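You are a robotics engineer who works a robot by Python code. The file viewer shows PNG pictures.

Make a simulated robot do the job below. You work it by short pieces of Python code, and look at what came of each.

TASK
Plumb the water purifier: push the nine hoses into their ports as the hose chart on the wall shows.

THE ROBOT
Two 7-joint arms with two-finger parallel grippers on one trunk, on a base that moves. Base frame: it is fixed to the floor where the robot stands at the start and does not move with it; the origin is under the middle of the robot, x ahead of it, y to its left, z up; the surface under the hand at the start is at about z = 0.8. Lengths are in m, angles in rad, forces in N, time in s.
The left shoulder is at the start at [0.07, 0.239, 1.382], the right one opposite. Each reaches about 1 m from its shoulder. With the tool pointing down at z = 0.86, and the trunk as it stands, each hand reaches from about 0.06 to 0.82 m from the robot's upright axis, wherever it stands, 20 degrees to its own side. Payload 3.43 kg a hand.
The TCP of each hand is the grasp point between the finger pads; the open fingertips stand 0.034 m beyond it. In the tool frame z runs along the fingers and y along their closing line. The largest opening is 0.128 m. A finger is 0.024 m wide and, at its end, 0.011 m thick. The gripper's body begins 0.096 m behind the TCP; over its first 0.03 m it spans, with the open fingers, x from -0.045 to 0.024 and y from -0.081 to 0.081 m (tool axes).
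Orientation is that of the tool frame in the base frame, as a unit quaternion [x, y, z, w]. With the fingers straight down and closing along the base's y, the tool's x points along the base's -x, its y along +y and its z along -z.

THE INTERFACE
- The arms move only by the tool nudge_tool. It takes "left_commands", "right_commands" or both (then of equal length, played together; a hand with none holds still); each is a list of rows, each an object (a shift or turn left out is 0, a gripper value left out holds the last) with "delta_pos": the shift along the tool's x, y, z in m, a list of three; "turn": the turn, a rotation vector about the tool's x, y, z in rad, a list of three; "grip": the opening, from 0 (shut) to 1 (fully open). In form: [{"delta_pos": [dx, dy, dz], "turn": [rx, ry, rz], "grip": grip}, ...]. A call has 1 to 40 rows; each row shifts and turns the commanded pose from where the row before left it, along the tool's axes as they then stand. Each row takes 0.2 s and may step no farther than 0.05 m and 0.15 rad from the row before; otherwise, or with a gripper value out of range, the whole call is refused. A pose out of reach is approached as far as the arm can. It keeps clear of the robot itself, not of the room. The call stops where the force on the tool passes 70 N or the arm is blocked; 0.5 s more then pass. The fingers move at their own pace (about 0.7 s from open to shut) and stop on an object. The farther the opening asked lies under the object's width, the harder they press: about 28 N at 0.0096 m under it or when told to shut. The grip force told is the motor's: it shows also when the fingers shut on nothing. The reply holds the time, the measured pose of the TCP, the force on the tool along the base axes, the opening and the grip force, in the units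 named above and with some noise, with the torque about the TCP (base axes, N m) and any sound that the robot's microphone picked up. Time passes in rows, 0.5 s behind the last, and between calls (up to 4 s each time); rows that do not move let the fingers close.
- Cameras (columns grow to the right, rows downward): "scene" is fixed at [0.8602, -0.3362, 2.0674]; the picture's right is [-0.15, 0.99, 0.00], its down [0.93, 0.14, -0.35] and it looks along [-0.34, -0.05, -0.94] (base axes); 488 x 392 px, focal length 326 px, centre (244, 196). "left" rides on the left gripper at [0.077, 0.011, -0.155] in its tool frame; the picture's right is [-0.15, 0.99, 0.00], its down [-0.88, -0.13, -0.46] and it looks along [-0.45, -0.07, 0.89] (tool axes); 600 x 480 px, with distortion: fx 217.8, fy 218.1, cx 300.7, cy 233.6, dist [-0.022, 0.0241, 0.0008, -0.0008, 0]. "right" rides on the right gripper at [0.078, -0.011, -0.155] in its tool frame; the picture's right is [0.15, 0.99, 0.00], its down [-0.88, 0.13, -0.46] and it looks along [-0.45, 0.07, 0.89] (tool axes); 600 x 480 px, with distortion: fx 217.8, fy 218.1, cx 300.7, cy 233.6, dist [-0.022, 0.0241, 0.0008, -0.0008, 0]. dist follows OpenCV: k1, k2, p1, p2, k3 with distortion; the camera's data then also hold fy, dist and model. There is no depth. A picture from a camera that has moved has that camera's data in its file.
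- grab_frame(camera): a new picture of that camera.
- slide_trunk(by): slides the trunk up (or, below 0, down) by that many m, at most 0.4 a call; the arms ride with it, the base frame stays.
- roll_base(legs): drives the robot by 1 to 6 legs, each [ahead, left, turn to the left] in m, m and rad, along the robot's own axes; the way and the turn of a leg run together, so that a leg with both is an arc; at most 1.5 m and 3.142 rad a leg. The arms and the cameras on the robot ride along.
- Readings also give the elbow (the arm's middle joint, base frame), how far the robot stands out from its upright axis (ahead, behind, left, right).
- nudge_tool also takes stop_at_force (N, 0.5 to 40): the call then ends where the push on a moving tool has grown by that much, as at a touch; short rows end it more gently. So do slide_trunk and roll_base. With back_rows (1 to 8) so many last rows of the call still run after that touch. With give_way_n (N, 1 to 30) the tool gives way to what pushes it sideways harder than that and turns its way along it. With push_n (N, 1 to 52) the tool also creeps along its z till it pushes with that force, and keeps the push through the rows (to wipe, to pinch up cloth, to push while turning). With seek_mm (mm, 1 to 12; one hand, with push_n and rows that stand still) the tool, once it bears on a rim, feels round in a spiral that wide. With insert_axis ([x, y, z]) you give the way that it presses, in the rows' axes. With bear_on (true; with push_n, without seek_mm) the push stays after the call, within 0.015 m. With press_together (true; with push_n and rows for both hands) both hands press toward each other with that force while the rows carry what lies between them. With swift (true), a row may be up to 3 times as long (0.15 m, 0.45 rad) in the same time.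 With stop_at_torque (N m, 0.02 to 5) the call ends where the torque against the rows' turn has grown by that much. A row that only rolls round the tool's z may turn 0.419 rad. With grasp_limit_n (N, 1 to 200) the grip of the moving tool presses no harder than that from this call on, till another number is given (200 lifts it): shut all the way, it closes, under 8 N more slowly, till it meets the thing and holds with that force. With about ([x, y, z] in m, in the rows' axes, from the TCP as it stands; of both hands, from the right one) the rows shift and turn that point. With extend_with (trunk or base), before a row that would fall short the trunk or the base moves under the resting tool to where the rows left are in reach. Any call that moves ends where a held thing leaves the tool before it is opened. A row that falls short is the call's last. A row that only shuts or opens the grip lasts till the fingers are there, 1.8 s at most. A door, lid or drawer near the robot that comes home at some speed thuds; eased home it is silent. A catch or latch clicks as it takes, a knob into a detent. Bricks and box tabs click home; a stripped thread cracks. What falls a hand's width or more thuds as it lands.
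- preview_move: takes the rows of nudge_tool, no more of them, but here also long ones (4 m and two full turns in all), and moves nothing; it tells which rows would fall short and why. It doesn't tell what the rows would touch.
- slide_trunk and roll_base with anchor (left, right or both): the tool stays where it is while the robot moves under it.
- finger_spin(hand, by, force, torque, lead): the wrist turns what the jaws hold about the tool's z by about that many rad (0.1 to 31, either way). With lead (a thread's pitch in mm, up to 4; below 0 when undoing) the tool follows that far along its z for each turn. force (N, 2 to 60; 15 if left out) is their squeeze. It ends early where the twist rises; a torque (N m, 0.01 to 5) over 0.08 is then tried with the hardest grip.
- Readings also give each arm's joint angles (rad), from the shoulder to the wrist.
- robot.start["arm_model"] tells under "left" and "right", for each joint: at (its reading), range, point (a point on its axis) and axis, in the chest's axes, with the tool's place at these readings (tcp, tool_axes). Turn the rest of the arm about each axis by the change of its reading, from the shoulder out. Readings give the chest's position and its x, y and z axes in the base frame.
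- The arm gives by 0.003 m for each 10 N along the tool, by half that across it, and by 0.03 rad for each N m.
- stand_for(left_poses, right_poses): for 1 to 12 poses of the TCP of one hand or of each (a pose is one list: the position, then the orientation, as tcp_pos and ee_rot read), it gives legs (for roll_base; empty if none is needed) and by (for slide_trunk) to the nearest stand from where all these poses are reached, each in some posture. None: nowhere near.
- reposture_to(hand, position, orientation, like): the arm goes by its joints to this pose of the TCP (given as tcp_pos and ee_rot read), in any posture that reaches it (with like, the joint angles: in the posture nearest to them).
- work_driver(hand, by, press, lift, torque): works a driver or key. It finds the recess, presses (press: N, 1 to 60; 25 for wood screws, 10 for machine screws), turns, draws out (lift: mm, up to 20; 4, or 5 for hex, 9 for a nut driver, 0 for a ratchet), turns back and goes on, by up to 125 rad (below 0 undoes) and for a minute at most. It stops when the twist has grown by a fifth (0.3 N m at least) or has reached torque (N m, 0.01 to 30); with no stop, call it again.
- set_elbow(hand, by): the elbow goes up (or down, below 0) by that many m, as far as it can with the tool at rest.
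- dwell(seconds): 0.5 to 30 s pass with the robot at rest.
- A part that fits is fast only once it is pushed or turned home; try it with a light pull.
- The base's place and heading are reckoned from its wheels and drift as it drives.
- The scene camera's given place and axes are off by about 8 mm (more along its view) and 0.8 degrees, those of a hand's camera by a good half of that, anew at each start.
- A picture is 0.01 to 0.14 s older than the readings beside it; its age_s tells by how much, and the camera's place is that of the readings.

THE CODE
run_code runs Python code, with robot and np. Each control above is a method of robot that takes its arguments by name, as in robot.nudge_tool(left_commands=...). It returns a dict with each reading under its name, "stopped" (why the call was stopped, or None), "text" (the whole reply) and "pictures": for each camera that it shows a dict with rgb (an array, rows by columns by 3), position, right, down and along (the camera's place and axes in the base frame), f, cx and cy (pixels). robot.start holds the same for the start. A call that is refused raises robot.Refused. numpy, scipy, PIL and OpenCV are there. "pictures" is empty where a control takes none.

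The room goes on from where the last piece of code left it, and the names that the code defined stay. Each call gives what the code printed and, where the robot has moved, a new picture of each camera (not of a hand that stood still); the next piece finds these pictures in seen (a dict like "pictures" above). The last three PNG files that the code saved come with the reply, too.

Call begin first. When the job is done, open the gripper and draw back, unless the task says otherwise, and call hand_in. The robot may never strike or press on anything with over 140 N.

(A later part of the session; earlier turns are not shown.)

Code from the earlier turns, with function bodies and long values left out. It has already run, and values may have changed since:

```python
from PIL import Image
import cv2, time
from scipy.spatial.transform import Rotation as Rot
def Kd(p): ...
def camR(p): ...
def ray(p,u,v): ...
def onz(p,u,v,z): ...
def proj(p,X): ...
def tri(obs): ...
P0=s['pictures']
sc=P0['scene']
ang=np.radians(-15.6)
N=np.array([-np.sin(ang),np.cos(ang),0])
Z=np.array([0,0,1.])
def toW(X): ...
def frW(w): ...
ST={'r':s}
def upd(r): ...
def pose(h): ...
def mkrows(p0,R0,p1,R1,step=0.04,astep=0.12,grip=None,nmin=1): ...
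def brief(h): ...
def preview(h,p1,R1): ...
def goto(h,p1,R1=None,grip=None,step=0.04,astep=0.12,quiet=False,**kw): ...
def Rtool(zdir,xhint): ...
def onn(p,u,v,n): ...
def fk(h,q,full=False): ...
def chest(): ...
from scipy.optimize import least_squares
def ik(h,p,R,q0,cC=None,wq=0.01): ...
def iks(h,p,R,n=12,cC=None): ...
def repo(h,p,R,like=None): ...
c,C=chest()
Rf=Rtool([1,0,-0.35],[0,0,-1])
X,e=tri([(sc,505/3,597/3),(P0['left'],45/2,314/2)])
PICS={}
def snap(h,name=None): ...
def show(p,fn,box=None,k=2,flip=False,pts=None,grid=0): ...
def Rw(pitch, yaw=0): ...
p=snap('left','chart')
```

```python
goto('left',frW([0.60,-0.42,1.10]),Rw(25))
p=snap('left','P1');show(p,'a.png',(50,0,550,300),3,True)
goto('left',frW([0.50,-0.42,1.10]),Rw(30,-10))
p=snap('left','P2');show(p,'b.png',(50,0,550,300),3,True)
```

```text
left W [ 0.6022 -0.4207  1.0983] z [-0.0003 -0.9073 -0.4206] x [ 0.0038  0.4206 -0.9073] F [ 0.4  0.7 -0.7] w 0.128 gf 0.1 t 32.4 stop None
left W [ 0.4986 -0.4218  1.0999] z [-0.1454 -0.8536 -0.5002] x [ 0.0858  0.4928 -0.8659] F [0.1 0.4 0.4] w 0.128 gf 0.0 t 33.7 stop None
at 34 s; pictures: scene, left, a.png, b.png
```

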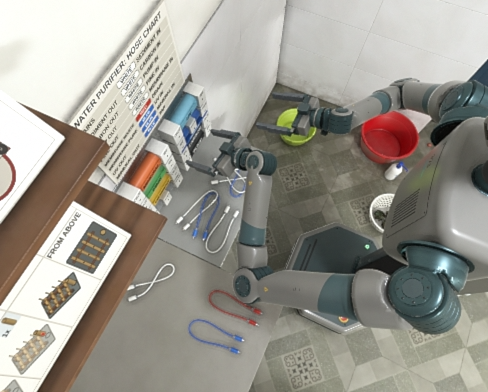

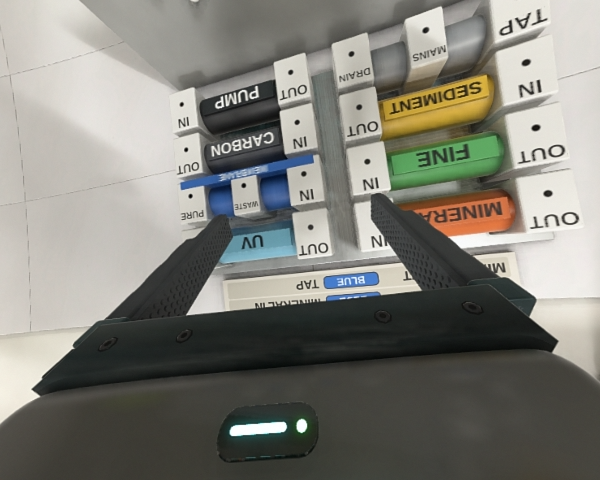

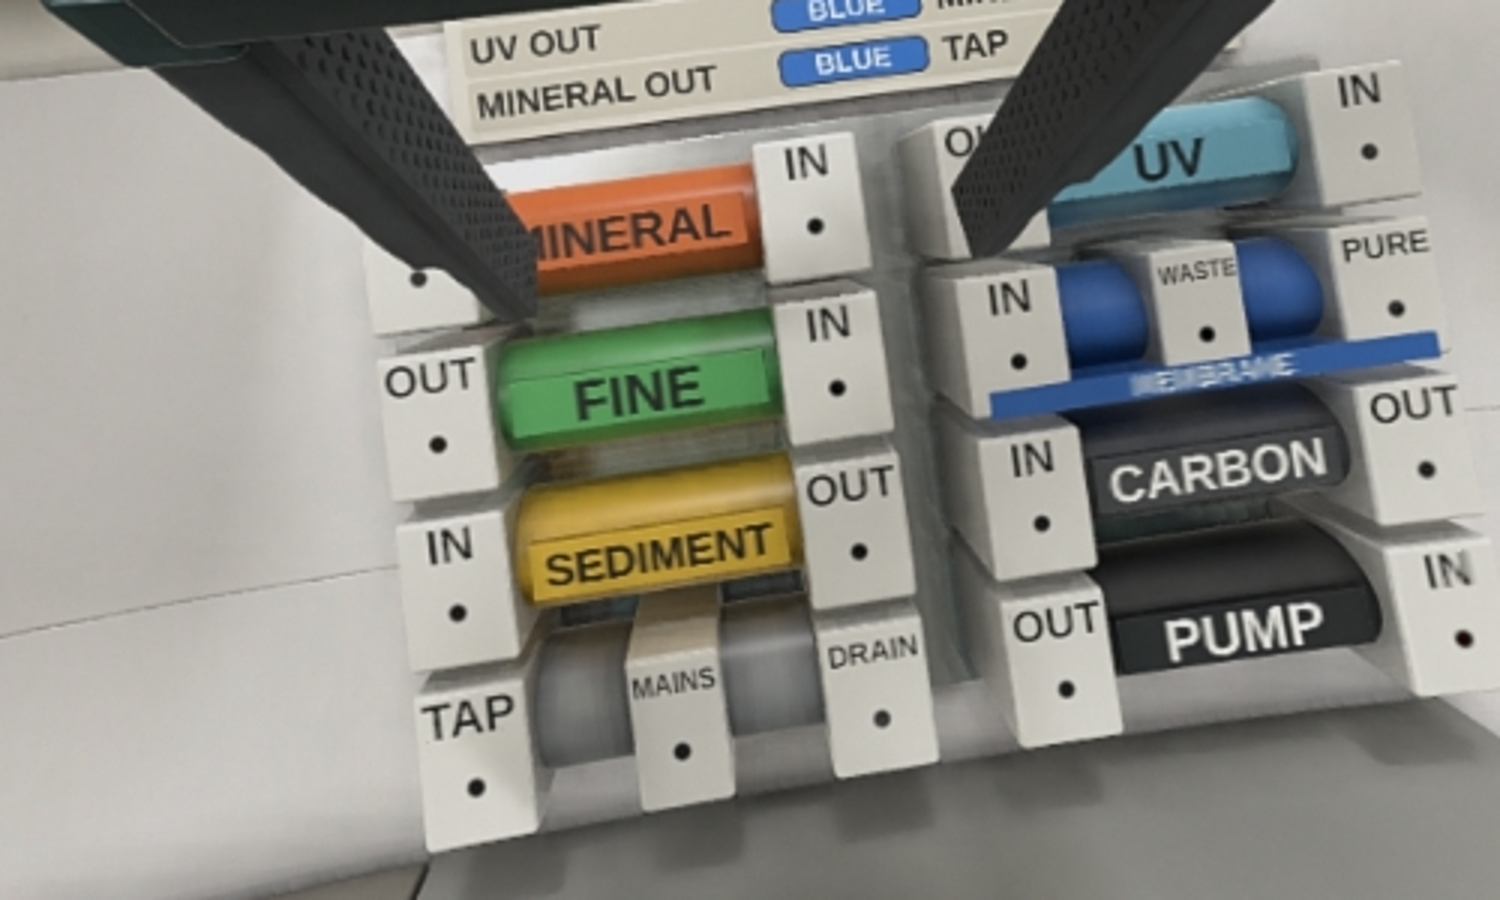

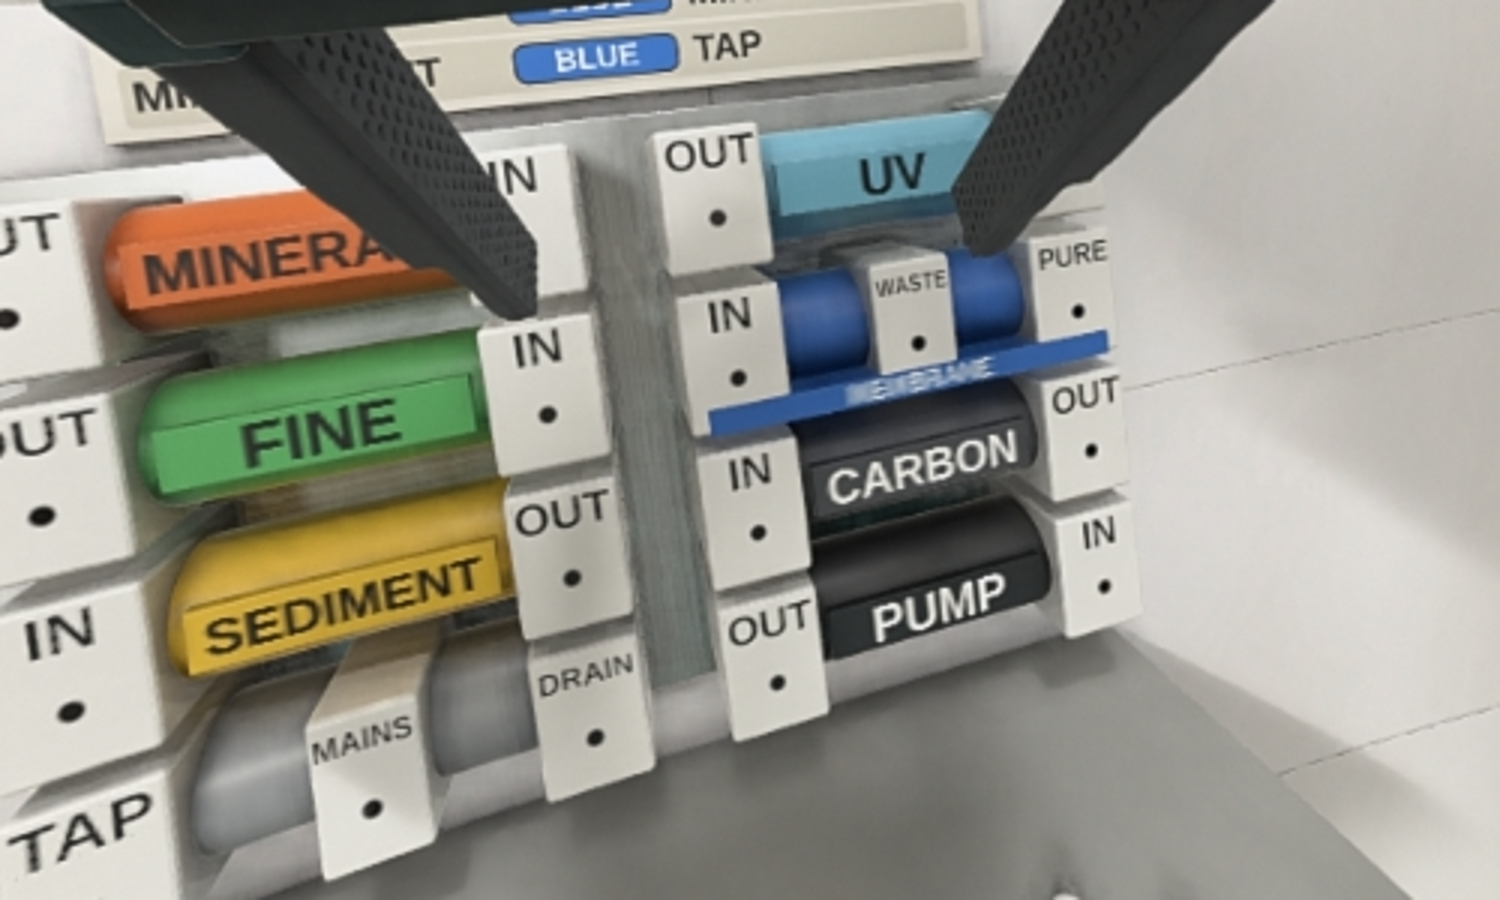

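```python
def unflip(x,y,box=(50,0,550,300),k=3):
    return box[2]-(x+.5)/k-.5, box[3]-(y+.5)/k-.5
d1=dict(MIN_OUT=(418,278),MIN_IN=(815,226),UV_IN=(1369,151),FINE_OUT=(437,444),FINE_IN=(837,387),MEM_IN=(1019,361),WASTE=(1207,334),PURE=(1396,308),SED_IN=(457,612),SED_OUT=(859,551),CARB_IN=(1042,523),CARB_OUT=(1427,469),TAP=(476,788),MAINS=(682,751),DRAIN=(882,718),PUMP_OUT=(1066,689),PUMP_IN=(1464,638))
d2=dict(MIN_OUT=(8,318),UV_OUT=(717,218),FINE_OUT=(41,516),FINE_IN=(547,414),MEM_IN=(738,378),WASTE=(918,343),PURE=(1078,311),SED_IN=(70,711),SED_OUT=(572,578),CARB_IN=(758,532),CARB_OUT=(1091,451),MAINS=(372,809),DRAIN=(595,737),PUMP_OUT=(778,683),PUMP_IN=(1104,586))
PORT={}
for k in d1:
    if k in d2:
        X,e=tri([(PICS['P1'],*unflip(*d1[k])),(PICS['P2'],*unflip(*d2[k]))]);PORT[k]=X;print(k,toW(X),e)
nm=np.mean([toW(v)[1] for v in PORT.values()])
for k in d1:
    if k not in PORT: PORT[k]=onn(PICS['P1'],*unflip(*d1[k]),nm);print(k,toW(PORT[k]))
PORT['UV_OUT']=onn(PICS['P2'],*unflip(*d2['UV_OUT']),nm);print(toW(PORT['UV_OUT']))
# noise of readings at rest
for i in range(5):
    r=upd(robot.dwell(seconds=0.5));p=snap('left');print(r['left_tcp_pos'],r['left_ee_rot'],p['position'],p['along'],p['right'])
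```

```text
MIN_OUT [ 0.7363 -0.5304  1.0895] [0.0005, 0.0005]
FINE_OUT [ 0.7359 -0.5283  1.0202] [0.0003, 0.0003]
FINE_IN [ 0.5673 -0.5252  1.019 ] [0.0002, 0.0002]
MEM_IN [ 0.4869 -0.5247  1.0178] [0.0001, 0.0001]
WASTE [ 0.4001 -0.5251  1.0163] [0.0001, 0.0001]
PURE [ 0.311  -0.5259  1.015 ] [0.0002, 0.0002]
SED_IN [ 0.7358 -0.528   0.9514] [0.0003, 0.0003]
SED_OUT [ 0.5675 -0.526   0.9488] [0.0, 0.0]
CARB_IN [ 0.4872 -0.525   0.9477] [0.0, 0.0]
CARB_OUT [ 0.315  -0.5223  0.9453] [0.0005, 0.0005]
MAINS [ 0.6523 -0.5271  0.8806] [0.0, 0.0]
DRAIN [ 0.5679 -0.526   0.8793] [0.0, 0.0]
PUMP_OUT [ 0.4873 -0.5263  0.8766] [0.0003, 0.0003]
PUMP_IN [ 0.3161 -0.522   0.8755] [0.0004, 0.0004]
MIN_IN [ 0.5668 -0.5259  1.0878]
UV_IN [ 0.3106 -0.5259  1.0866]
TAP [ 0.735  -0.5259  0.8833]
[ 0.4864 -0.5259  1.088 ]
[0.3665, -0.5402, 1.1] [0.732, 0.463, -0.422, 0.268] [ 0.4511 -0.3858  1.1107] [-0.4858 -0.8723 -0.0544] [ 0.8628 -0.4886  0.1294]
[0.3667, -0.5402, 1.1] [0.732, 0.463, -0.422, 0.268] [ 0.4513 -0.3859  1.1107] [-0.4856 -0.8724 -0.0544] [ 0.8629 -0.4885  0.1294]
[0.3668, -0.5402, 1.0999] [0.732, 0.463, -0.422, 0.268] [ 0.4514 -0.3859  1.1106] [-0.4856 -0.8724 -0.0545] [ 0.863  -0.4884  0.1294]
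[0.3667, -0.5402, 1.0999] [0.732, 0.463, -0.422, 0.268] [ 0.4513 -0.3859  1.1106] [-0.4856 -0.8724 -0.0545] [ 0.8629 -0.4884  0.1294]
[0.3667, -0.5402, 1.0999] [0.732, 0.463, -0.422, 0.268] [ 0.4513 -0.3859  1.1106] [-0.4856 -0.8724 -0.0545] [ 0.8629 -0.4884  0.1294]
at 36 s; pictures: scene
```

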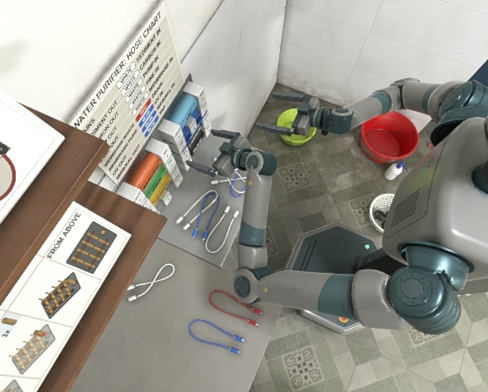

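```python
def Rwr(pitch,yaw=0,roll=0): return Rw(pitch,yaw)@Rot.from_rotvec([0,0,np.radians(roll)]).as_matrix()
CAL={'left':[],'right':[]}
def calview(h,w,pitch,yaw,roll):
    r=goto(h,frW(w),Rwr(pitch,yaw,roll),quiet=True)
    if 'out of reach' in r['text'] or r['stopped']: print(r['text'])
    upd(robot.dwell(seconds=0.6));p=snap(h);CAL[h].append((p,)+pose(h))
for v in [([0.52,-0.40,1.10],30,0,0),([0.55,-0.42,1.08],50,0,0),([0.55,-0.40,1.12],30,-15,35),([0.58,-0.40,1.12],30,-15,-35),([0.65,-0.38,1.10],25,-25,0),([0.60,-0.30,1.10],20,-5,20),([0.55,-0.42,1.02],15,5,-10),([0.58,-0.42,1.05],35,18,10),([0.55,-0.42,1.17],45,0,-20),([0.65,-0.43,1.0],30,0,0)]:
    calview('left',*v)
goto('left',frW([0.78,-0.22,1.08]),Rw(30,0))
for v in [([0.45,-0.40,1.10],30,0,0),([0.48,-0.42,1.08],50,0,0),([0.48,-0.40,1.12],30,15,35),([0.46,-0.40,1.12],30,15,-35),([0.38,-0.38,1.10],25,25,0),([0.45,-0.30,1.10],20,5,-20),([0.5,-0.42,1.02],15,-5,10),([0.46,-0.42,1.05],35,-18,-10),([0.5,-0.42,1.17],45,0,20),([0.40,-0.43,1.0],30,0,0)]:
    calview('right',*v)
goto('right',frW([0.26,-0.28,1.08]),Rw(30,0))
for h in CAL:
    ims=[np.array(show(p,'t.png',(0,0,600,320),1,pts=proj(p,np.array(list(PORT.values()))))) for p,_,_ in CAL[h]]
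    Image.fromarray(np.vstack([np.hstack(ims[i:i+2]) for i in range(0,10,2)])).save(h+'.png')
import os;os.remove('t.png')
```

```text
left W [ 0.7678 -0.242   1.0693] z [ 0.0002 -0.8674 -0.4976] x [ 0.0001  0.4976 -0.8674] F [-1.3 -0.3 -0.2] w 0.128 gf 0.1 t 62.7 stop None
right W [ 0.2608 -0.2804  1.079 ] z [ 0.0025 -0.8653 -0.5012] x [ 0.001   0.5012 -0.8653] F [-0.1  0.7 -0.9] w 0.1279 gf 0.1 t 89.4 stop None
at 89 s; pictures: scene, right, left, left.png, right.png
```

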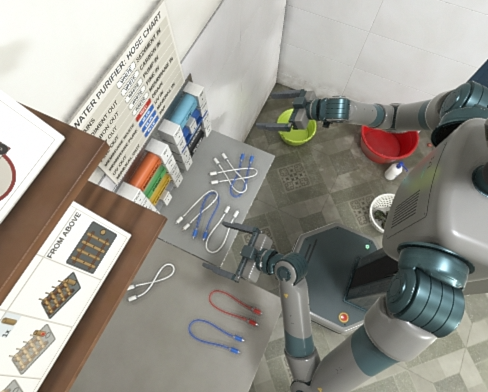

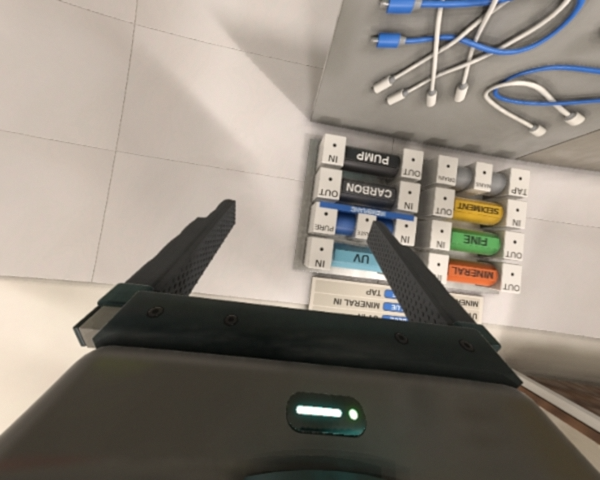

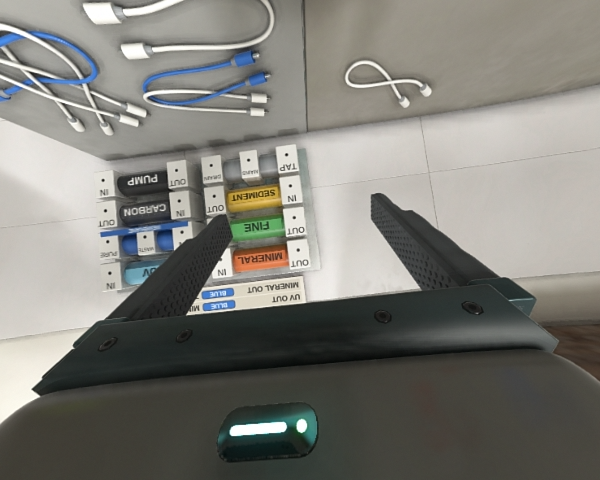

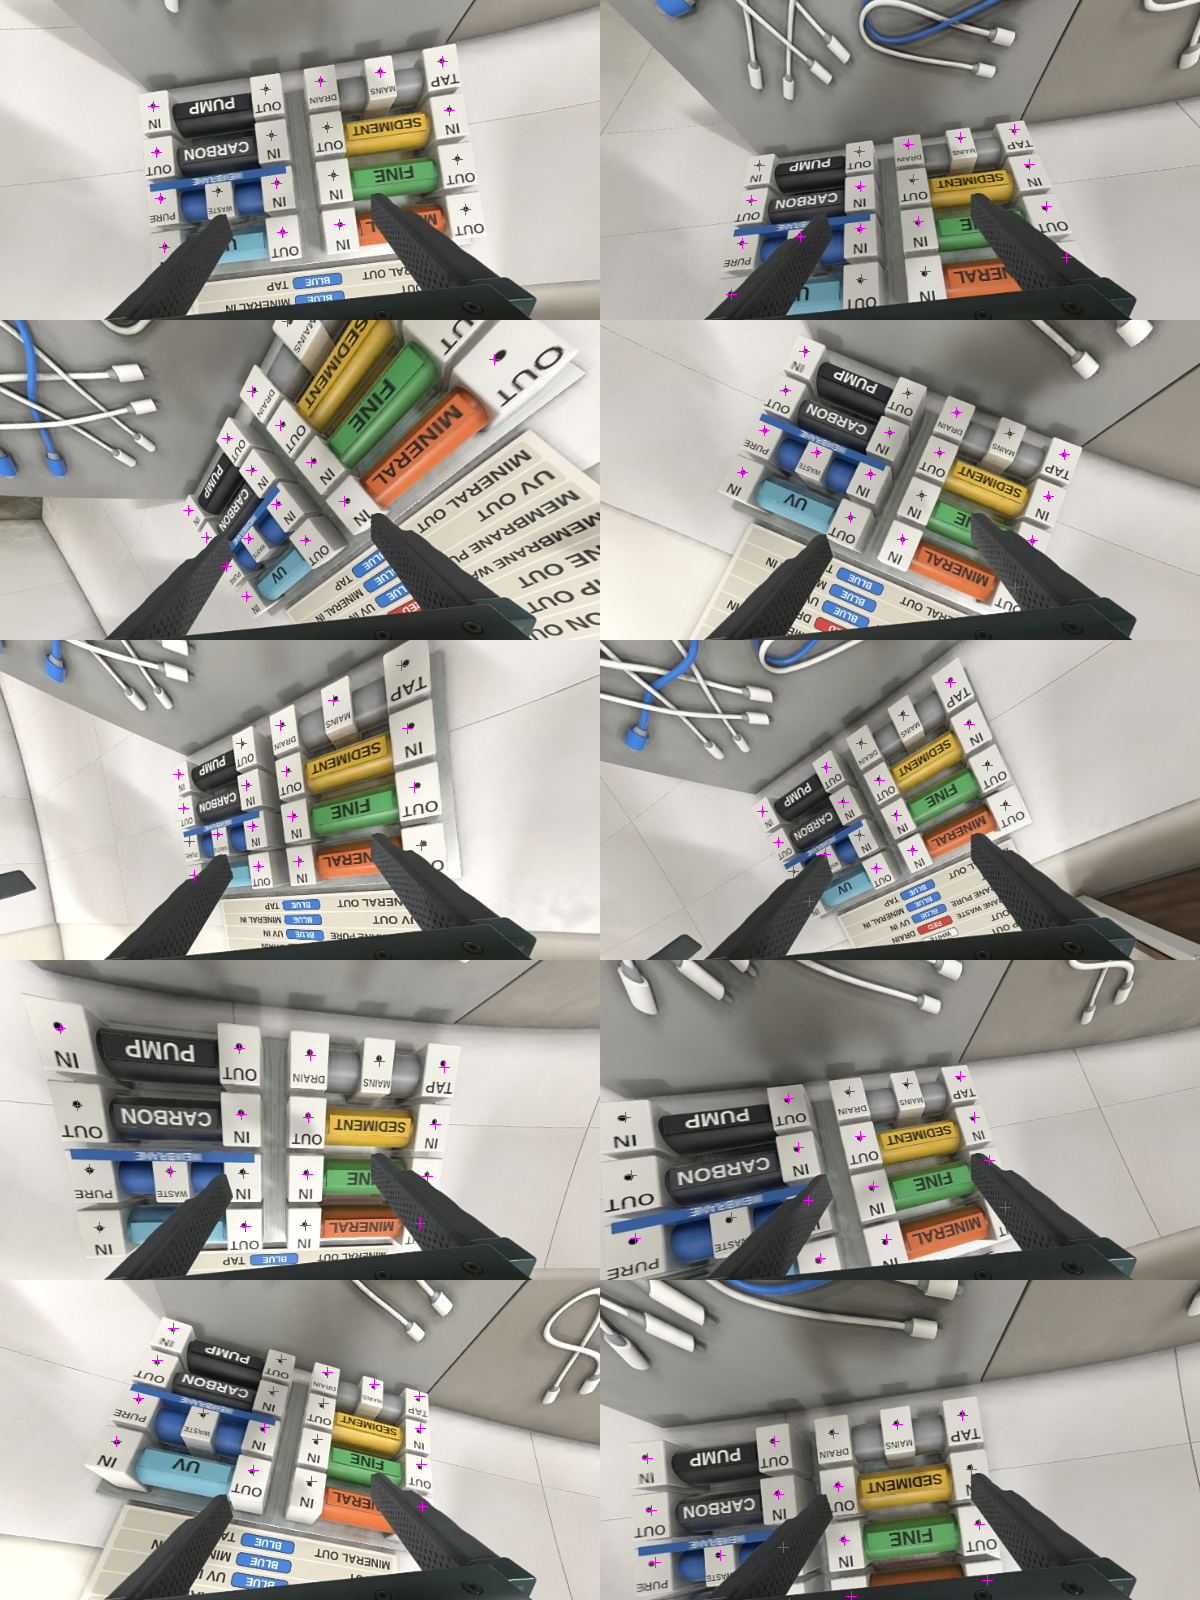

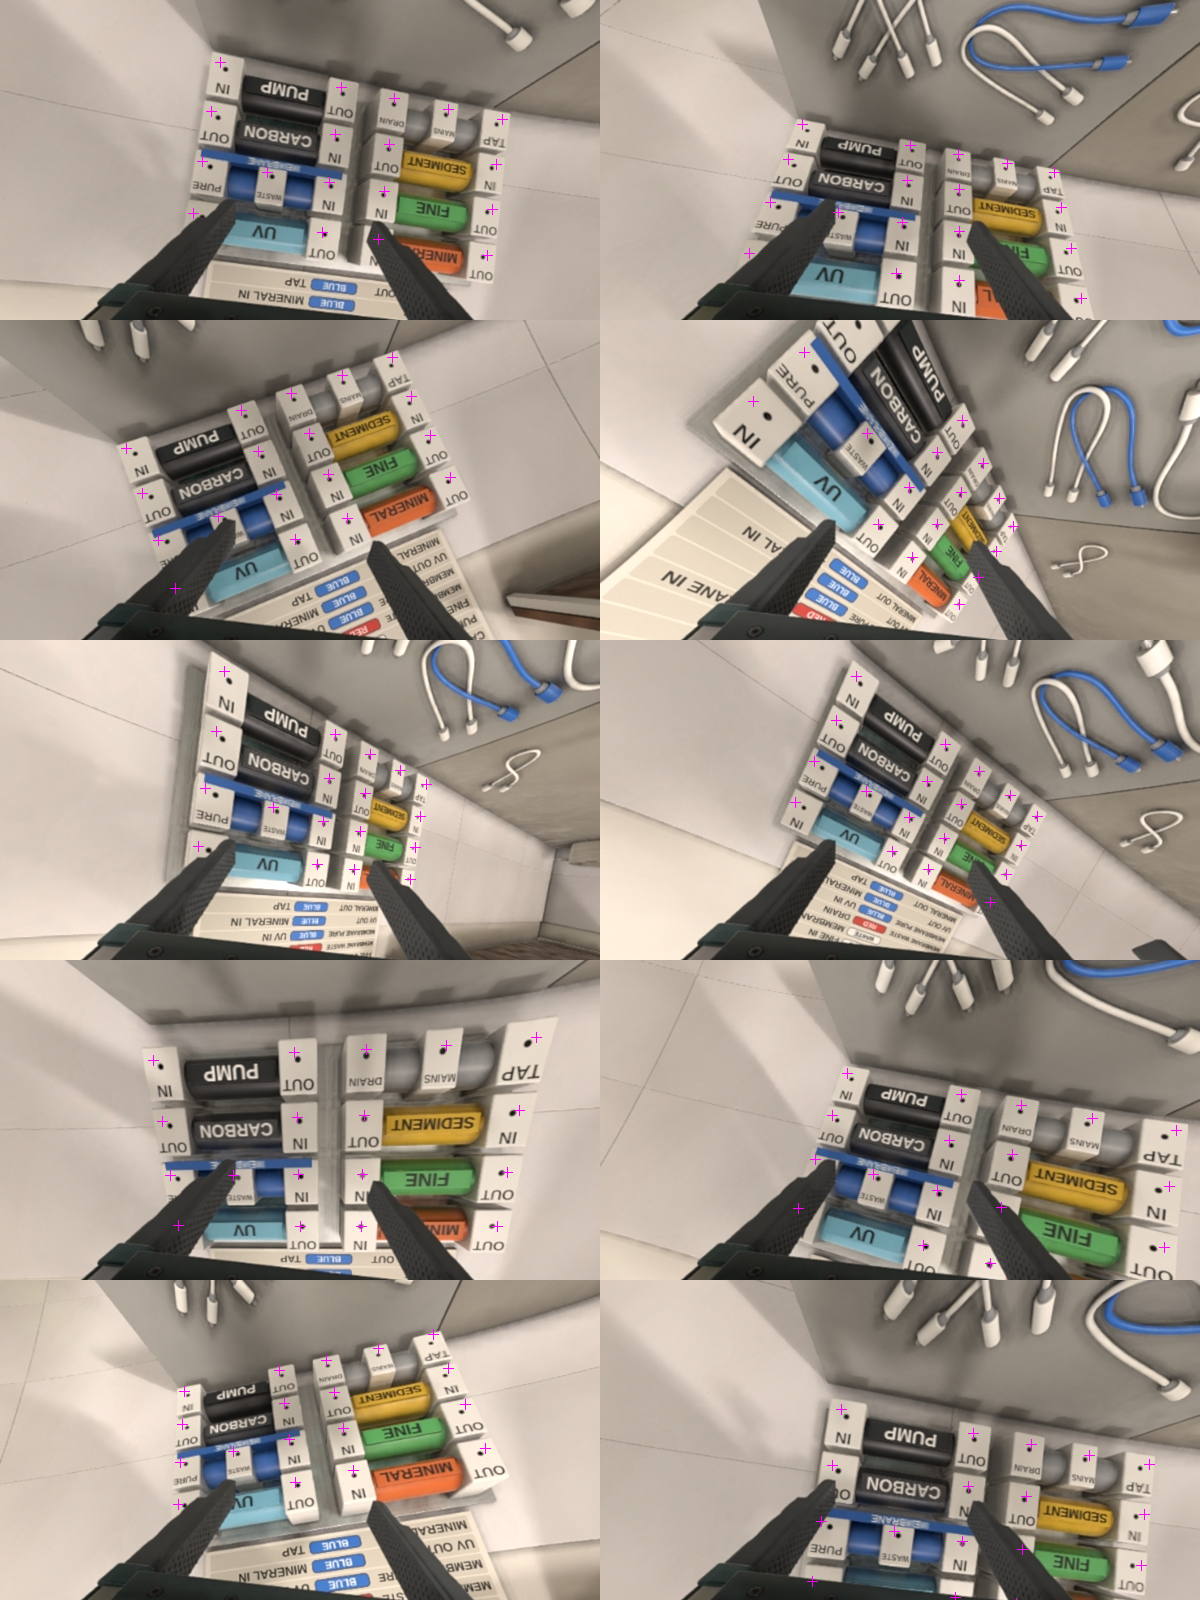

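```python
from scipy import ndimage as ndi
def dots(p):
    g=p['rgb'].astype(float).mean(2)
    bg=cv2.morphologyEx(g,cv2.MORPH_CLOSE,cv2.getStructuringElement(cv2.MORPH_ELLIPSE,(15,15)))
    dk=1-g/np.maximum(bg,1)
    lab,n=ndi.label((dk>0.33)&(bg>120));out=[]
    for i,sl in enumerate(ndi.find_objects(lab)):
        m=lab[sl]==i+1;a=m.sum();hh,ww=m.shape
        if a<3 or a>140 or max(hh,ww)>16 or max(hh,ww)>2.3*min(hh,ww) or a<0.55*hh*ww: continue
        y0,y1,x0,x1=sl[0].start-3,sl[0].stop+3,sl[1].start-3,sl[1].stop+3
        if y0<0 or x0<0 or y1>g.shape[0] or x1>g.shape[1]: continue
        pt=g[y0:y1,x0:x1];ring=np.r_[pt[0],pt[-1],pt[:,0],pt[:,-1]];b=np.median(ring)
        if ring.min()<0.8*b: continue
        w=np.clip(b*0.88-pt,0,None);yy,xx=np.mgrid[y0:y1,x0:x1]
        out.append(((w*xx).sum()/w.sum(),(w*yy).sum()/w.sum(),a))
    return np.array(out).reshape(-1,3)
# nominal mounts
MN={}
for h in CAL:
    Rs=Rot.from_matrix([R.T@camR(p) for p,t,R in CAL[h]]);ts=np.array([R.T@(p['position']-t) for p,t,R in CAL[h]])
    MN[h]=(Rs.mean().as_matrix(),ts.mean(0));print(h,ts.mean(0),ts.std(0))
def ortho(M): u,_,vt=np.linalg.svd(M);return u@vt
def toolpose(h,p):
    R=ortho(camR(p))@MN[h][0].T;return p['position']-R@MN[h][1],R
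CE={'left':np.zeros(6),'right':np.zeros(6)}
def cor(h,p,e=None):
    e=CE[h] if e is None else e
    R=ortho(camR(p));R2=R@Rot.from_rotvec(e[:3]).as_matrix();q=dict(p)
    q['position']=p['position']+R@e[3:6];q['right'],q['down'],q['along']=R2.T;q['tool']=toolpose(h,p);q['hand']=h
    return q
names=list(PORT);X0=np.array([PORT[k] for k in names])
DOT={h:[dots(p) for p,_,_ in CAL[h]] for h in CAL}
X=X0.copy()
for thr in (9,6,3,2):
    obs=[]
    for h in CAL:
        for i,(p,_,_) in enumerate(CAL[h]):
            uv=proj(cor(h,p),X);D=DOT[h][i];js=[];us=[]
            for j in range(18):
                d=np.linalg.norm(D[:,:2]-uv[j],axis=1);k=d.argmin()
                if d[k]<thr: js.append(j);us.append(D[k,:2])
            if js: obs.append((h,p,np.array(js),np.array(us)))
    def f(x):
        e={'left':x[:6],'right':x[6:12]};XX=x[12:].reshape(-1,3)
        return np.concatenate([(proj(cor(h,p,e[h]),XX[js])-us).ravel() for h,p,js,us in obs])
    o=least_squares(f,np.r_[CE['left'],CE['right'],X.ravel()],loss='soft_l1',f_scale=0.5,x_scale=0.01,max_nfev=15)
    CE={'left':o.x[:6],'right':o.x[6:12]};X=o.x[12:].reshape(-1,3)
    print(thr,len(o.fun)//2,np.sqrt(np.mean(o.fun**2)),CE)
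for k,x in zip(names,X): print(k,toW(x))
for h,p,js,us in obs:
    e=proj(cor(h,p),X[js])-us;print(h,len(js),e.mean(0).round(2),e.std(0).round(2))
```

```text
left [ 0.0777  0.0113 -0.1558] [0.0008 0.001  0.0005]
right [ 0.0786 -0.0118 -0.1555] [0.0006 0.001  0.0007]
code14:16: RuntimeWarning: invalid value encountered in scalar divide
  out.append(((w*xx).sum()/w.sum(),(w*yy).sum()/w.sum(),a))
9 219 0.4173677131025335 {'left': array([-0.    ,  0.0007, -0.0034, -0.0004, -0.0015,  0.0079]), 'right': array([-0.0041,  0.0015, -0.0062, -0.0033, -0.0055, -0.002 ])}
6 236 0.4283283162687964 {'left': array([ 0.0004,  0.0004, -0.0037, -0.0003, -0.0012,  0.008 ]), 'right': array([-0.0054, -0.    , -0.0061, -0.0029, -0.0056, -0.0029])}
3 236 0.42832831578243885 {'left': array([ 0.0004,  0.0004, -0.0037, -0.0003, -0.0012,  0.008 ]), 'right': array([-0.0054, -0.    , -0.0061, -0.0029, -0.0056, -0.0029])}
2 236 0.42832831578243885 {'left': array([ 0.0004,  0.0004, -0.0037, -0.0003, -0.0012,  0.008 ]), 'right': array([-0.0054, -0.    , -0.0061, -0.0029, -0.0056, -0.0029])}
MIN_OUT [ 0.7352 -0.5369  1.0865]
FINE_OUT [ 0.7345 -0.5362  1.0171]
FINE_IN [ 0.5663 -0.5315  1.0172]
MEM_IN [ 0.487  -0.5293  1.0171]
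WASTE [ 0.4026 -0.5272  1.0172]
PURE [ 0.3183 -0.5245  1.0172]
SED_IN [ 0.7345 -0.5364  0.9479]
SED_OUT [ 0.5663 -0.5317  0.9478]
CARB_IN [ 0.4871 -0.5295  0.9477]
CARB_OUT [ 0.3182 -0.5249  0.9475]
MAINS [ 0.6504 -0.534   0.8786]
DRAIN [ 0.5663 -0.5319  0.8784]
PUMP_OUT [ 0.4871 -0.5297  0.8783]
PUMP_IN [ 0.3182 -0.5253  0.8778]
MIN_IN [ 0.5663 -0.5314  1.0866]
UV_IN [ 0.3195 -0.5229  1.087 ]
TAP [ 0.7345 -0.5364  0.8787]
UV_OUT [ 0.487  -0.5289  1.0866]
left 18 [-0.    0.57] [0.18 0.1 ]
left 15 [0.68 0.7 ] [0.29 0.41]
left 12 [-0.51 -0.2 ] [0.2  0.14]
left 16 [-0.18 -0.29] [0.28 0.17]
left 17 [-0.26 -0.13] [0.15 0.13]
left 15 [0.63 0.21] [0.1  0.13]
left 15 [-0.07 -0.7 ] [0.11 0.16]
right 16 [-0.05  0.08] [0.07 0.09]
right 17 [-0.01 -0.63] [0.17 0.21]
right 16 [-0.61 -0.09] [0.12 0.05]
right 16 [0.2  0.13] [0.08 0.09]
right 17 [-0.34 -0.34] [0.11 0.13]
right 15 [0.19 0.18] [0.33 0.12]
right 17 [0.7  0.39] [0.25 0.15]
right 14 [-0.01  0.07] [0.17 0.25]
at 89 s; pictures: none, as the robot has not moved
```

```python
_dots=dots
def dots(p):
    with np.errstate(all='ignore'): D=_dots(p)
    return D[np.isfinite(D).all(1)]
DOT={h:[dots(p) for p,_,_ in CAL[h]] for h in CAL}
for h in CAL:
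    for p,t,R in CAL[h]:
        print(h,(R.T@(p['position']-t)-MN[h][1])*1000,Rot.from_matrix(MN[h][0].T@R.T@ortho(camR(p))).as_rotvec()*1000)
def fromtool(h,p,t,R):
    q=dict(p);q['position']=t+R@MN[h][1];q['right'],q['down'],q['along']=(R@MN[h][0]).T;return q
for mode in (1,0):
  for thr in (3,2):
    obs=[]
    for h in CAL:
        for i,(p,t,R) in enumerate(CAL[h]):
            if mode: p=fromtool(h,p,t,R)
            uv=proj(cor(h,p),X);D=DOT[h][i];js=[];us=[]
            for j in range(18):
                d=np.linalg.norm(D[:,:2]-uv[j],axis=1);k=d.argmin()
                if d[k]<thr: js.append(j);us.append(D[k,:2])
            if js: obs.append((h,p,np.array(js),np.array(us)))
    o=least_squares(f,np.r_[CE['left'],CE['right'],X.ravel()],loss='soft_l1',f_scale=0.5,x_scale=0.01,max_nfev=15)
    CE={'left':o.x[:6],'right':o.x[6:12]};X=o.x[12:].reshape(-1,3)
  print(mode,len(o.fun)//2,np.sqrt(np.mean(o.fun**2)),CE,toW(X).mean(0))
```

```text
left [ 1.6231  1.1606 -0.6869] [ 1.5461  0.2279 -1.8864]
left [ 0.9559 -0.6877  0.2059] [1.1442 0.3407 1.7907]
left [-0.4903  1.0191 -0.676 ] [-2.4285  1.2998  1.6916]
left [ 0.0044  0.5681 -0.104 ] [ 1.715  -0.381  -0.1622]
left [-1.1553  0.0148  1.0239] [1.6123 1.8197 0.5345]
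left [ 0.0247 -0.8697 -0.2514] [-2.3234 -0.2936 -2.4869]
left [-0.0677  0.4804  0.7707] [ 0.7097 -0.1094  1.5973]
left [-1.1357  1.4104 -0.4784] [-1.1904 -3.3042 -0.8959]
left [-0.4045 -1.4153  0.002 ] [-0.4376  1.5657  0.2514]
left [ 0.6455 -1.6808  0.1941] [-0.3473 -1.1655 -0.4342]
right [-0.4419  0.3115  0.8864] [ 0.3117  0.1622 -0.5463]
right [-0.5097 -1.4433 -0.6756] [-0.5284 -0.1474 -0.6576]
right [ 0.7445  0.5384 -1.1217] [-1.9078  1.8453 -0.8807]
right [-0.458  -0.5201 -0.1089] [ 2.7584  0.9969 -0.0962]
right [-0.6836  0.2006 -0.1583] [ 1.2753 -0.8444 -1.2911]
right [ 0.2352  1.5135 -0.9368] [-2.17    0.1918  2.4624]
right [-0.4127 -0.1841  0.131 ] [-0.0014 -0.7478 -0.7498]
right [0.0312 1.6598 1.2529] [-0.1449 -4.3394  0.9686]
right [ 0.4937 -1.0838  0.1259] [ 2.3253 -0.2582 -1.7313]
right [ 1.0014 -0.9925  0.605 ] [-1.9183  3.1409  2.5221]
1 313 0.45999023656354526 {'left': array([ 0.0018, -0.0037, -0.0032,  0.0033, -0.0013,  0.0063]), 'right': array([-0.0046, -0.0032, -0.004 , -0.0011, -0.006 , -0.0041])} [ 0.5283 -0.5319  0.9771]
0 312 0.5125186183661371 {'left': array([ 0.0051, -0.0008, -0.0058,  0.0012,  0.0001,  0.0074]), 'right': array([-0.0037, -0.0015, -0.0071, -0.0018, -0.0053, -0.0036])} [ 0.5273 -0.531   0.9779]
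at 89 s; pictures: none, as the robot has not moved
```

```python
GR=dict(MIN_OUT=(0,0),MIN_IN=(0,2),UV_OUT=(0,3),UV_IN=(0,5),FINE_OUT=(1,0),FINE_IN=(1,2),MEM_IN=(1,3),WASTE=(1,4),PURE=(1,5),SED_IN=(2,0),SED_OUT=(2,2),CARB_IN=(2,3),CARB_OUT=(2,5),TAP=(3,0),MAINS=(3,1),DRAIN=(3,2),PUMP_OUT=(3,3),PUMP_IN=(3,5))
def grid(g):
    x,y,z,an,pz,pa,gap=g;Aa=np.array([np.cos(an),np.sin(an),0]);cols=[gap/2+2*pa,gap/2+pa,gap/2,-gap/2,-gap/2-pa,-gap/2-2*pa]
    return np.array([np.array([x,y,z])+Aa*cols[GR[k][1]]+Z*pz*(1.5-GR[k][0]) for k in names])
def mixpose(h,p,t,R,w):
    q=fromtool(h,p,t,R);R1=ortho(camR(p));R2=camR(q)
    q['position']=(1-w)*p['position']+w*q['position'];q['right'],q['down'],q['along']=ortho((1-w)*R1+w*R2).T;return q
g0=np.r_[X.mean(0),np.radians(-17.2),0.0694,0.0842,0.0793]
for w in (0,1,0.5):
    obs=[]
    for h in CAL:
        for i,(p,t,R) in enumerate(CAL[h]):
            p=mixpose(h,p,t,R,w)
            uv=proj(cor(h,p),X);D=DOT[h][i];js=[];us=[]
            for j in range(18):
                d=np.linalg.norm(D[:,:2]-uv[j],axis=1);k=d.argmin()
                if d[k]<3: js.append(j);us.append(D[k,:2])
            if js: obs.append((h,p,np.array(js),np.array(us)))
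    def f2(x):
        e={'left':x[:6],'right':x[6:12]};XX=grid(x[12:])
        return np.concatenate([(proj(cor(h,p,e[h]),XX[js])-us).ravel() for h,p,js,us in obs])
    o=least_squares(f2,np.r_[CE['left'],CE['right'],g0],loss='soft_l1',f_scale=0.5,x_scale=0.01,max_nfev=25)
    print(w,np.sqrt(np.mean(o.fun**2)),o.x[:6],o.x[6:12],o.x[12:],np.degrees(o.x[15]))
# free pose per view
XX=grid(o.x[12:])
for h,p,js,us in obs:
    oo=least_squares(lambda e:(proj(cor(h,p,e),XX[js])-us).ravel(),CE[h],x_scale=0.01);print(h,oo.x,np.sqrt(np.mean(oo.fun**2)).round(3))
```

```text
0 0.5248070806228864 [ 0.0049 -0.0006 -0.0047  0.0011  0.      0.0074] [-0.0043 -0.0015 -0.006  -0.0018 -0.0056 -0.0036] [ 0.3651 -0.6533  0.9817 -0.3024  0.0697  0.0846  0.0796] -17.32907339906602
1 0.46926381516697696 [ 0.002  -0.0038 -0.0047  0.0034 -0.0013  0.0063] [-0.0039 -0.0029 -0.0053 -0.0011 -0.0057 -0.0039] [ 0.3658 -0.6544  0.9811 -0.3056  0.0701  0.085   0.0801] -17.508294959720754
0.5 0.33075793281030547 [ 0.0034 -0.0019 -0.0047  0.0022 -0.0006  0.0069] [-0.0043 -0.0013 -0.0054 -0.0018 -0.0057 -0.0036] [ 0.3654 -0.6539  0.9815 -0.3035  0.0699  0.0848  0.0798] -17.389814542596184
left [ 0.0041 -0.0035 -0.005   0.0026 -0.0006  0.0069] 0.038
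left [ 0.0039 -0.0032 -0.0063  0.0031 -0.      0.007 ] 0.027
left [ 0.0047 -0.003  -0.0053  0.0019 -0.0003  0.0072] 0.049
left [ 0.0035 -0.0025 -0.006   0.0025 -0.      0.0065] 0.033
left [ 0.0049 -0.0023 -0.0056  0.0027 -0.      0.0067] 0.059
left [ 0.0047 -0.003  -0.0053  0.0029  0.0008  0.0066] 0.029
left [ 0.0035 -0.0035 -0.0052  0.0025 -0.0007  0.0075] 0.049
left [ 0.0037 -0.0034 -0.0045  0.0023 -0.0013  0.0077] 0.025
left [ 0.0044 -0.0024 -0.0049  0.0031 -0.0009  0.0068] 0.03
left [ 0.0041 -0.0035 -0.0062  0.0024 -0.0001  0.0069] 0.036
right [-0.0036 -0.0002 -0.006  -0.0022 -0.0052 -0.0031] 0.031
right [-0.0035 -0.0012 -0.0048 -0.0025 -0.0058 -0.0032] 0.036
right [-0.005  -0.0014 -0.0055 -0.0022 -0.0057 -0.0045] 0.038
right [-0.0037 -0.0019 -0.0057 -0.0021 -0.0061 -0.0041] 0.042
right [-0.005  -0.0013 -0.0057 -0.0021 -0.0055 -0.0038] 0.034
right [-0.0047 -0.002  -0.0047 -0.0011 -0.0052 -0.0045] 0.026
right [-0.0043 -0.001  -0.0063 -0.0012 -0.0052 -0.0037] 0.049
right [-0.0038 -0.0012 -0.0051 -0.0017 -0.0055 -0.0034] 0.032
right [-0.0039  0.0003 -0.0054 -0.0017 -0.0055 -0.0031] 0.039
right [-0.0045 -0.0005 -0.0062 -0.002  -0.0063 -0.0033] 0.03
at 89 s; pictures: none, as the robot has not moved
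```

```python
def f3(x): return f2(np.r_[x,0.07,0.085,0.08])
o=least_squares(f3,o.x[:16],loss='soft_l1',f_scale=0.5,x_scale=0.01,max_nfev=25);print(o.x,np.sqrt(np.mean(o.fun**2)))
CE={'left':o.x[:6].copy(),'right':o.x[6:12].copy()};GX=grid(np.r_[o.x[12:],0.07,0.085,0.08]);PORT=dict(zip(names,GX))
ang=o.x[15];A=np.array([np.cos(ang),np.sin(ang),0]);N=np.array([-np.sin(ang),np.cos(ang),0]);WM=np.stack([A,N,Z],1)
for k in names: print(k,toW(PORT[k]))
def look(h,name=None,wait=0.5):
    if wait: upd(robot.dwell(seconds=wait))
    p=robot.grab_frame(camera=h)['pictures'][h];q=cor(h,mixpose(h,p,*pose(h),0.5))
    if name: PICS[name]=q
    return q
print('robot W',toW(list(ST['r']['robot x, y, heading'][:2])+[0]))
# camera straight down: tool pitched 117 deg
r=goto('left',frW([0.70,-0.30,0.98]),Rw(100));print(r['text'])
p=look('left','H1');show(p,'a.png',(0,0,600,330),2,True)
```

```text
[ 0.0032 -0.002  -0.0047  0.0023 -0.0006  0.0064 -0.0045 -0.0012 -0.0054 -0.0019 -0.0057 -0.0041  0.3655 -0.6539  0.9814 -0.3036] 0.3359051011782434
MIN_OUT [ 0.7542 -0.5148  1.0864]
FINE_OUT [ 0.7542 -0.5148  1.0164]
FINE_IN [ 0.5842 -0.5148  1.0164]
MEM_IN [ 0.5042 -0.5148  1.0164]
WASTE [ 0.4192 -0.5148  1.0164]
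PURE [ 0.3342 -0.5148  1.0164]
SED_IN [ 0.7542 -0.5148  0.9464]
SED_OUT [ 0.5842 -0.5148  0.9464]
CARB_IN [ 0.5042 -0.5148  0.9464]
CARB_OUT [ 0.3342 -0.5148  0.9464]
MAINS [ 0.6692 -0.5148  0.8764]
DRAIN [ 0.5842 -0.5148  0.8764]
PUMP_OUT [ 0.5042 -0.5148  0.8764]
PUMP_IN [ 0.3342 -0.5148  0.8764]
MIN_IN [ 0.5842 -0.5148  1.0864]
UV_IN [ 0.3342 -0.5148  1.0864]
TAP [ 0.7542 -0.5148  0.8764]
UV_OUT [ 0.5042 -0.5148  1.0864]
robot W [0.5094 0.2995 0.    ]
left W [ 0.6996 -0.3003  0.981 ] z [ 0.0007  0.1725 -0.985 ] x [-0.0001  0.985   0.1725] F [0.5 0.1 0.7] w 0.128 gf 0.1 t 92.1 stop None
time: 92.1
left_tcp_pos: [0.5778, -0.4957, 0.981]
left_ee_rot: [0.803, 0.59, 0.07, -0.051]
left_wrist_force: [0.5, 0.0, 0.7]
left_torque: [-0.01, -0.03, -0.02]
left_width: 0.128
left_grip_force: 0.1
left_joint angles: [0.888, 0.452, -0.901, 1.552, 1.068, -1.946, 0.84]
left_elbow: [0.8487, -0.357, 1.1492]
right_tcp_pos: [0.174, -0.3392, 1.079]
right_ee_rot: [0.69, 0.524, -0.397, 0.304]
right_wrist_force: [0.0, 0.3, 0.3]
right_torque: [0.0, -0.04, -0.02]
right_width: 0.1279
right_grip_force: 0.2
right_joint angles: [0.143, 0.532, -0.372, 2.412, 0.024, -1.386, 0.625]
right_elbow: [0.1033, 0.1142, 1.0154]
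left joints allow a turn about the tool's z of: [3.84, -2.094]
trunk travel left (down, up): [-0.864, 0.076]
robot x, y, heading: [0.5756, 0.1335, -1.861]
stands out: [0.703, 0.299, 0.49, 0.528]
chest position: [0.5752, 0.1292, 1.3821]
chest axes: [[-0.2908, -0.9568, -0.0033], [0.9568, -0.2908, 0.0003], [-0.0012, -0.0031, 1.0]]
at 93 s; pictures: scene, left, a.png
```

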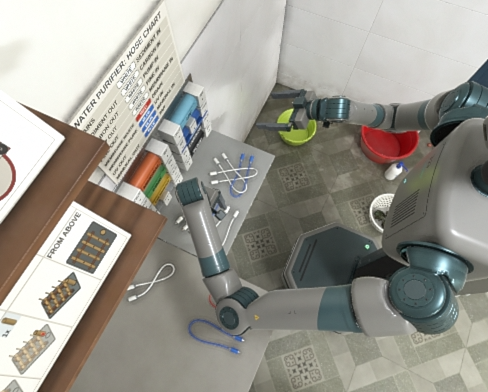

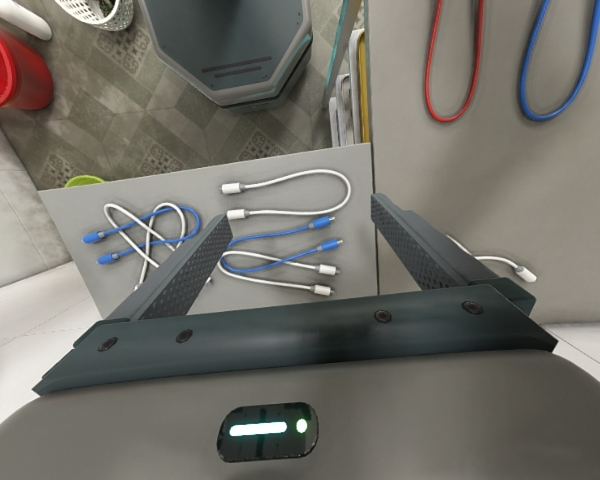

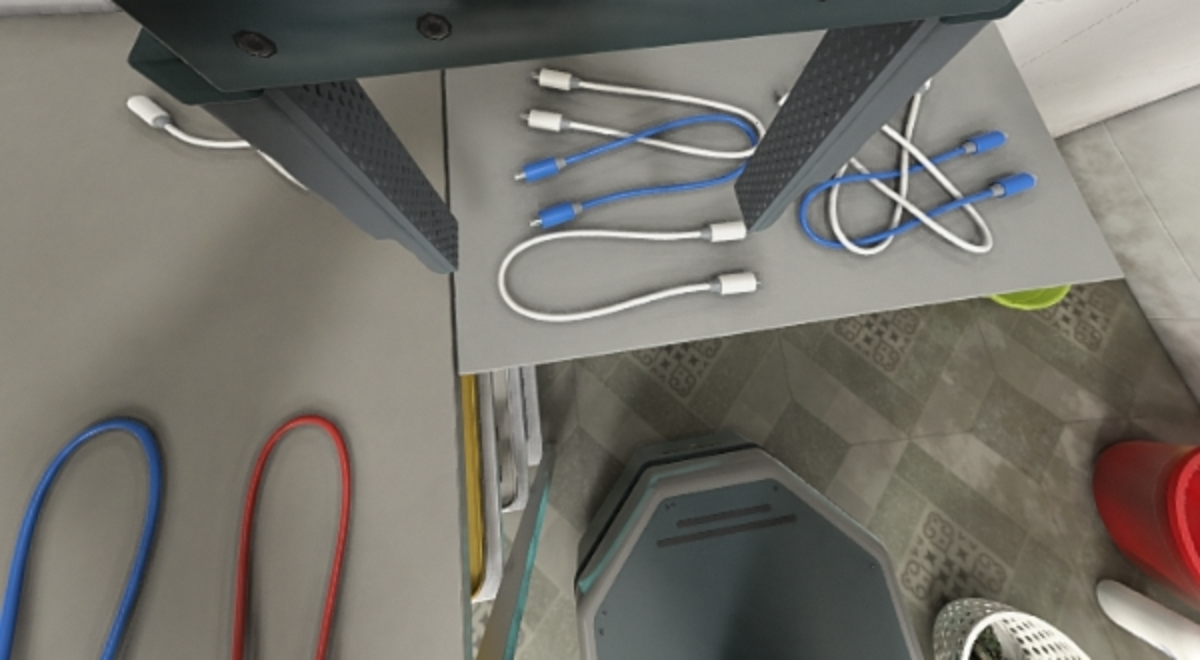

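```python
print(toW(onz(p,231,188,0.825)),toW(onz(p,236,214,0.825)),toW(onz(p,322,222,0.825)),toW(onz(p,328,269,0.825)))
goto('left',frW([0.60,-0.36,0.90]),Rw(75))
p=look('left','H2');show(p,'a.png',(100,30,500,300),4,False,grid=20)
goto('left',frW([0.68,-0.40,0.90]),Rw(75))
p=look('left','H3');show(p,'b.png',(100,30,500,300),4,False,grid=20)
```

```text
[ 0.6001 -0.2662  0.825 ] [ 0.5987 -0.3046  0.825 ] [ 0.7243 -0.3339  0.825 ] [ 0.7251 -0.4118  0.825 ]
left W [ 0.5989 -0.3595  0.9024] z [ 0.0039 -0.2535 -0.9673] x [-0.0039  0.9673 -0.2535] F [ 0.1 -0.3 -0.8] w 0.128 gf 0.1 t 94.0 stop None
left W [ 0.6802 -0.401   0.8994] z [-0.0006 -0.2625 -0.9649] x [-0.0029  0.9649 -0.2625] F [ 0.3  0.7 -0.1] w 0.128 gf 0.1 t 95.6 stop None
at 96 s; pictures: scene, left, a.png, b.png
```

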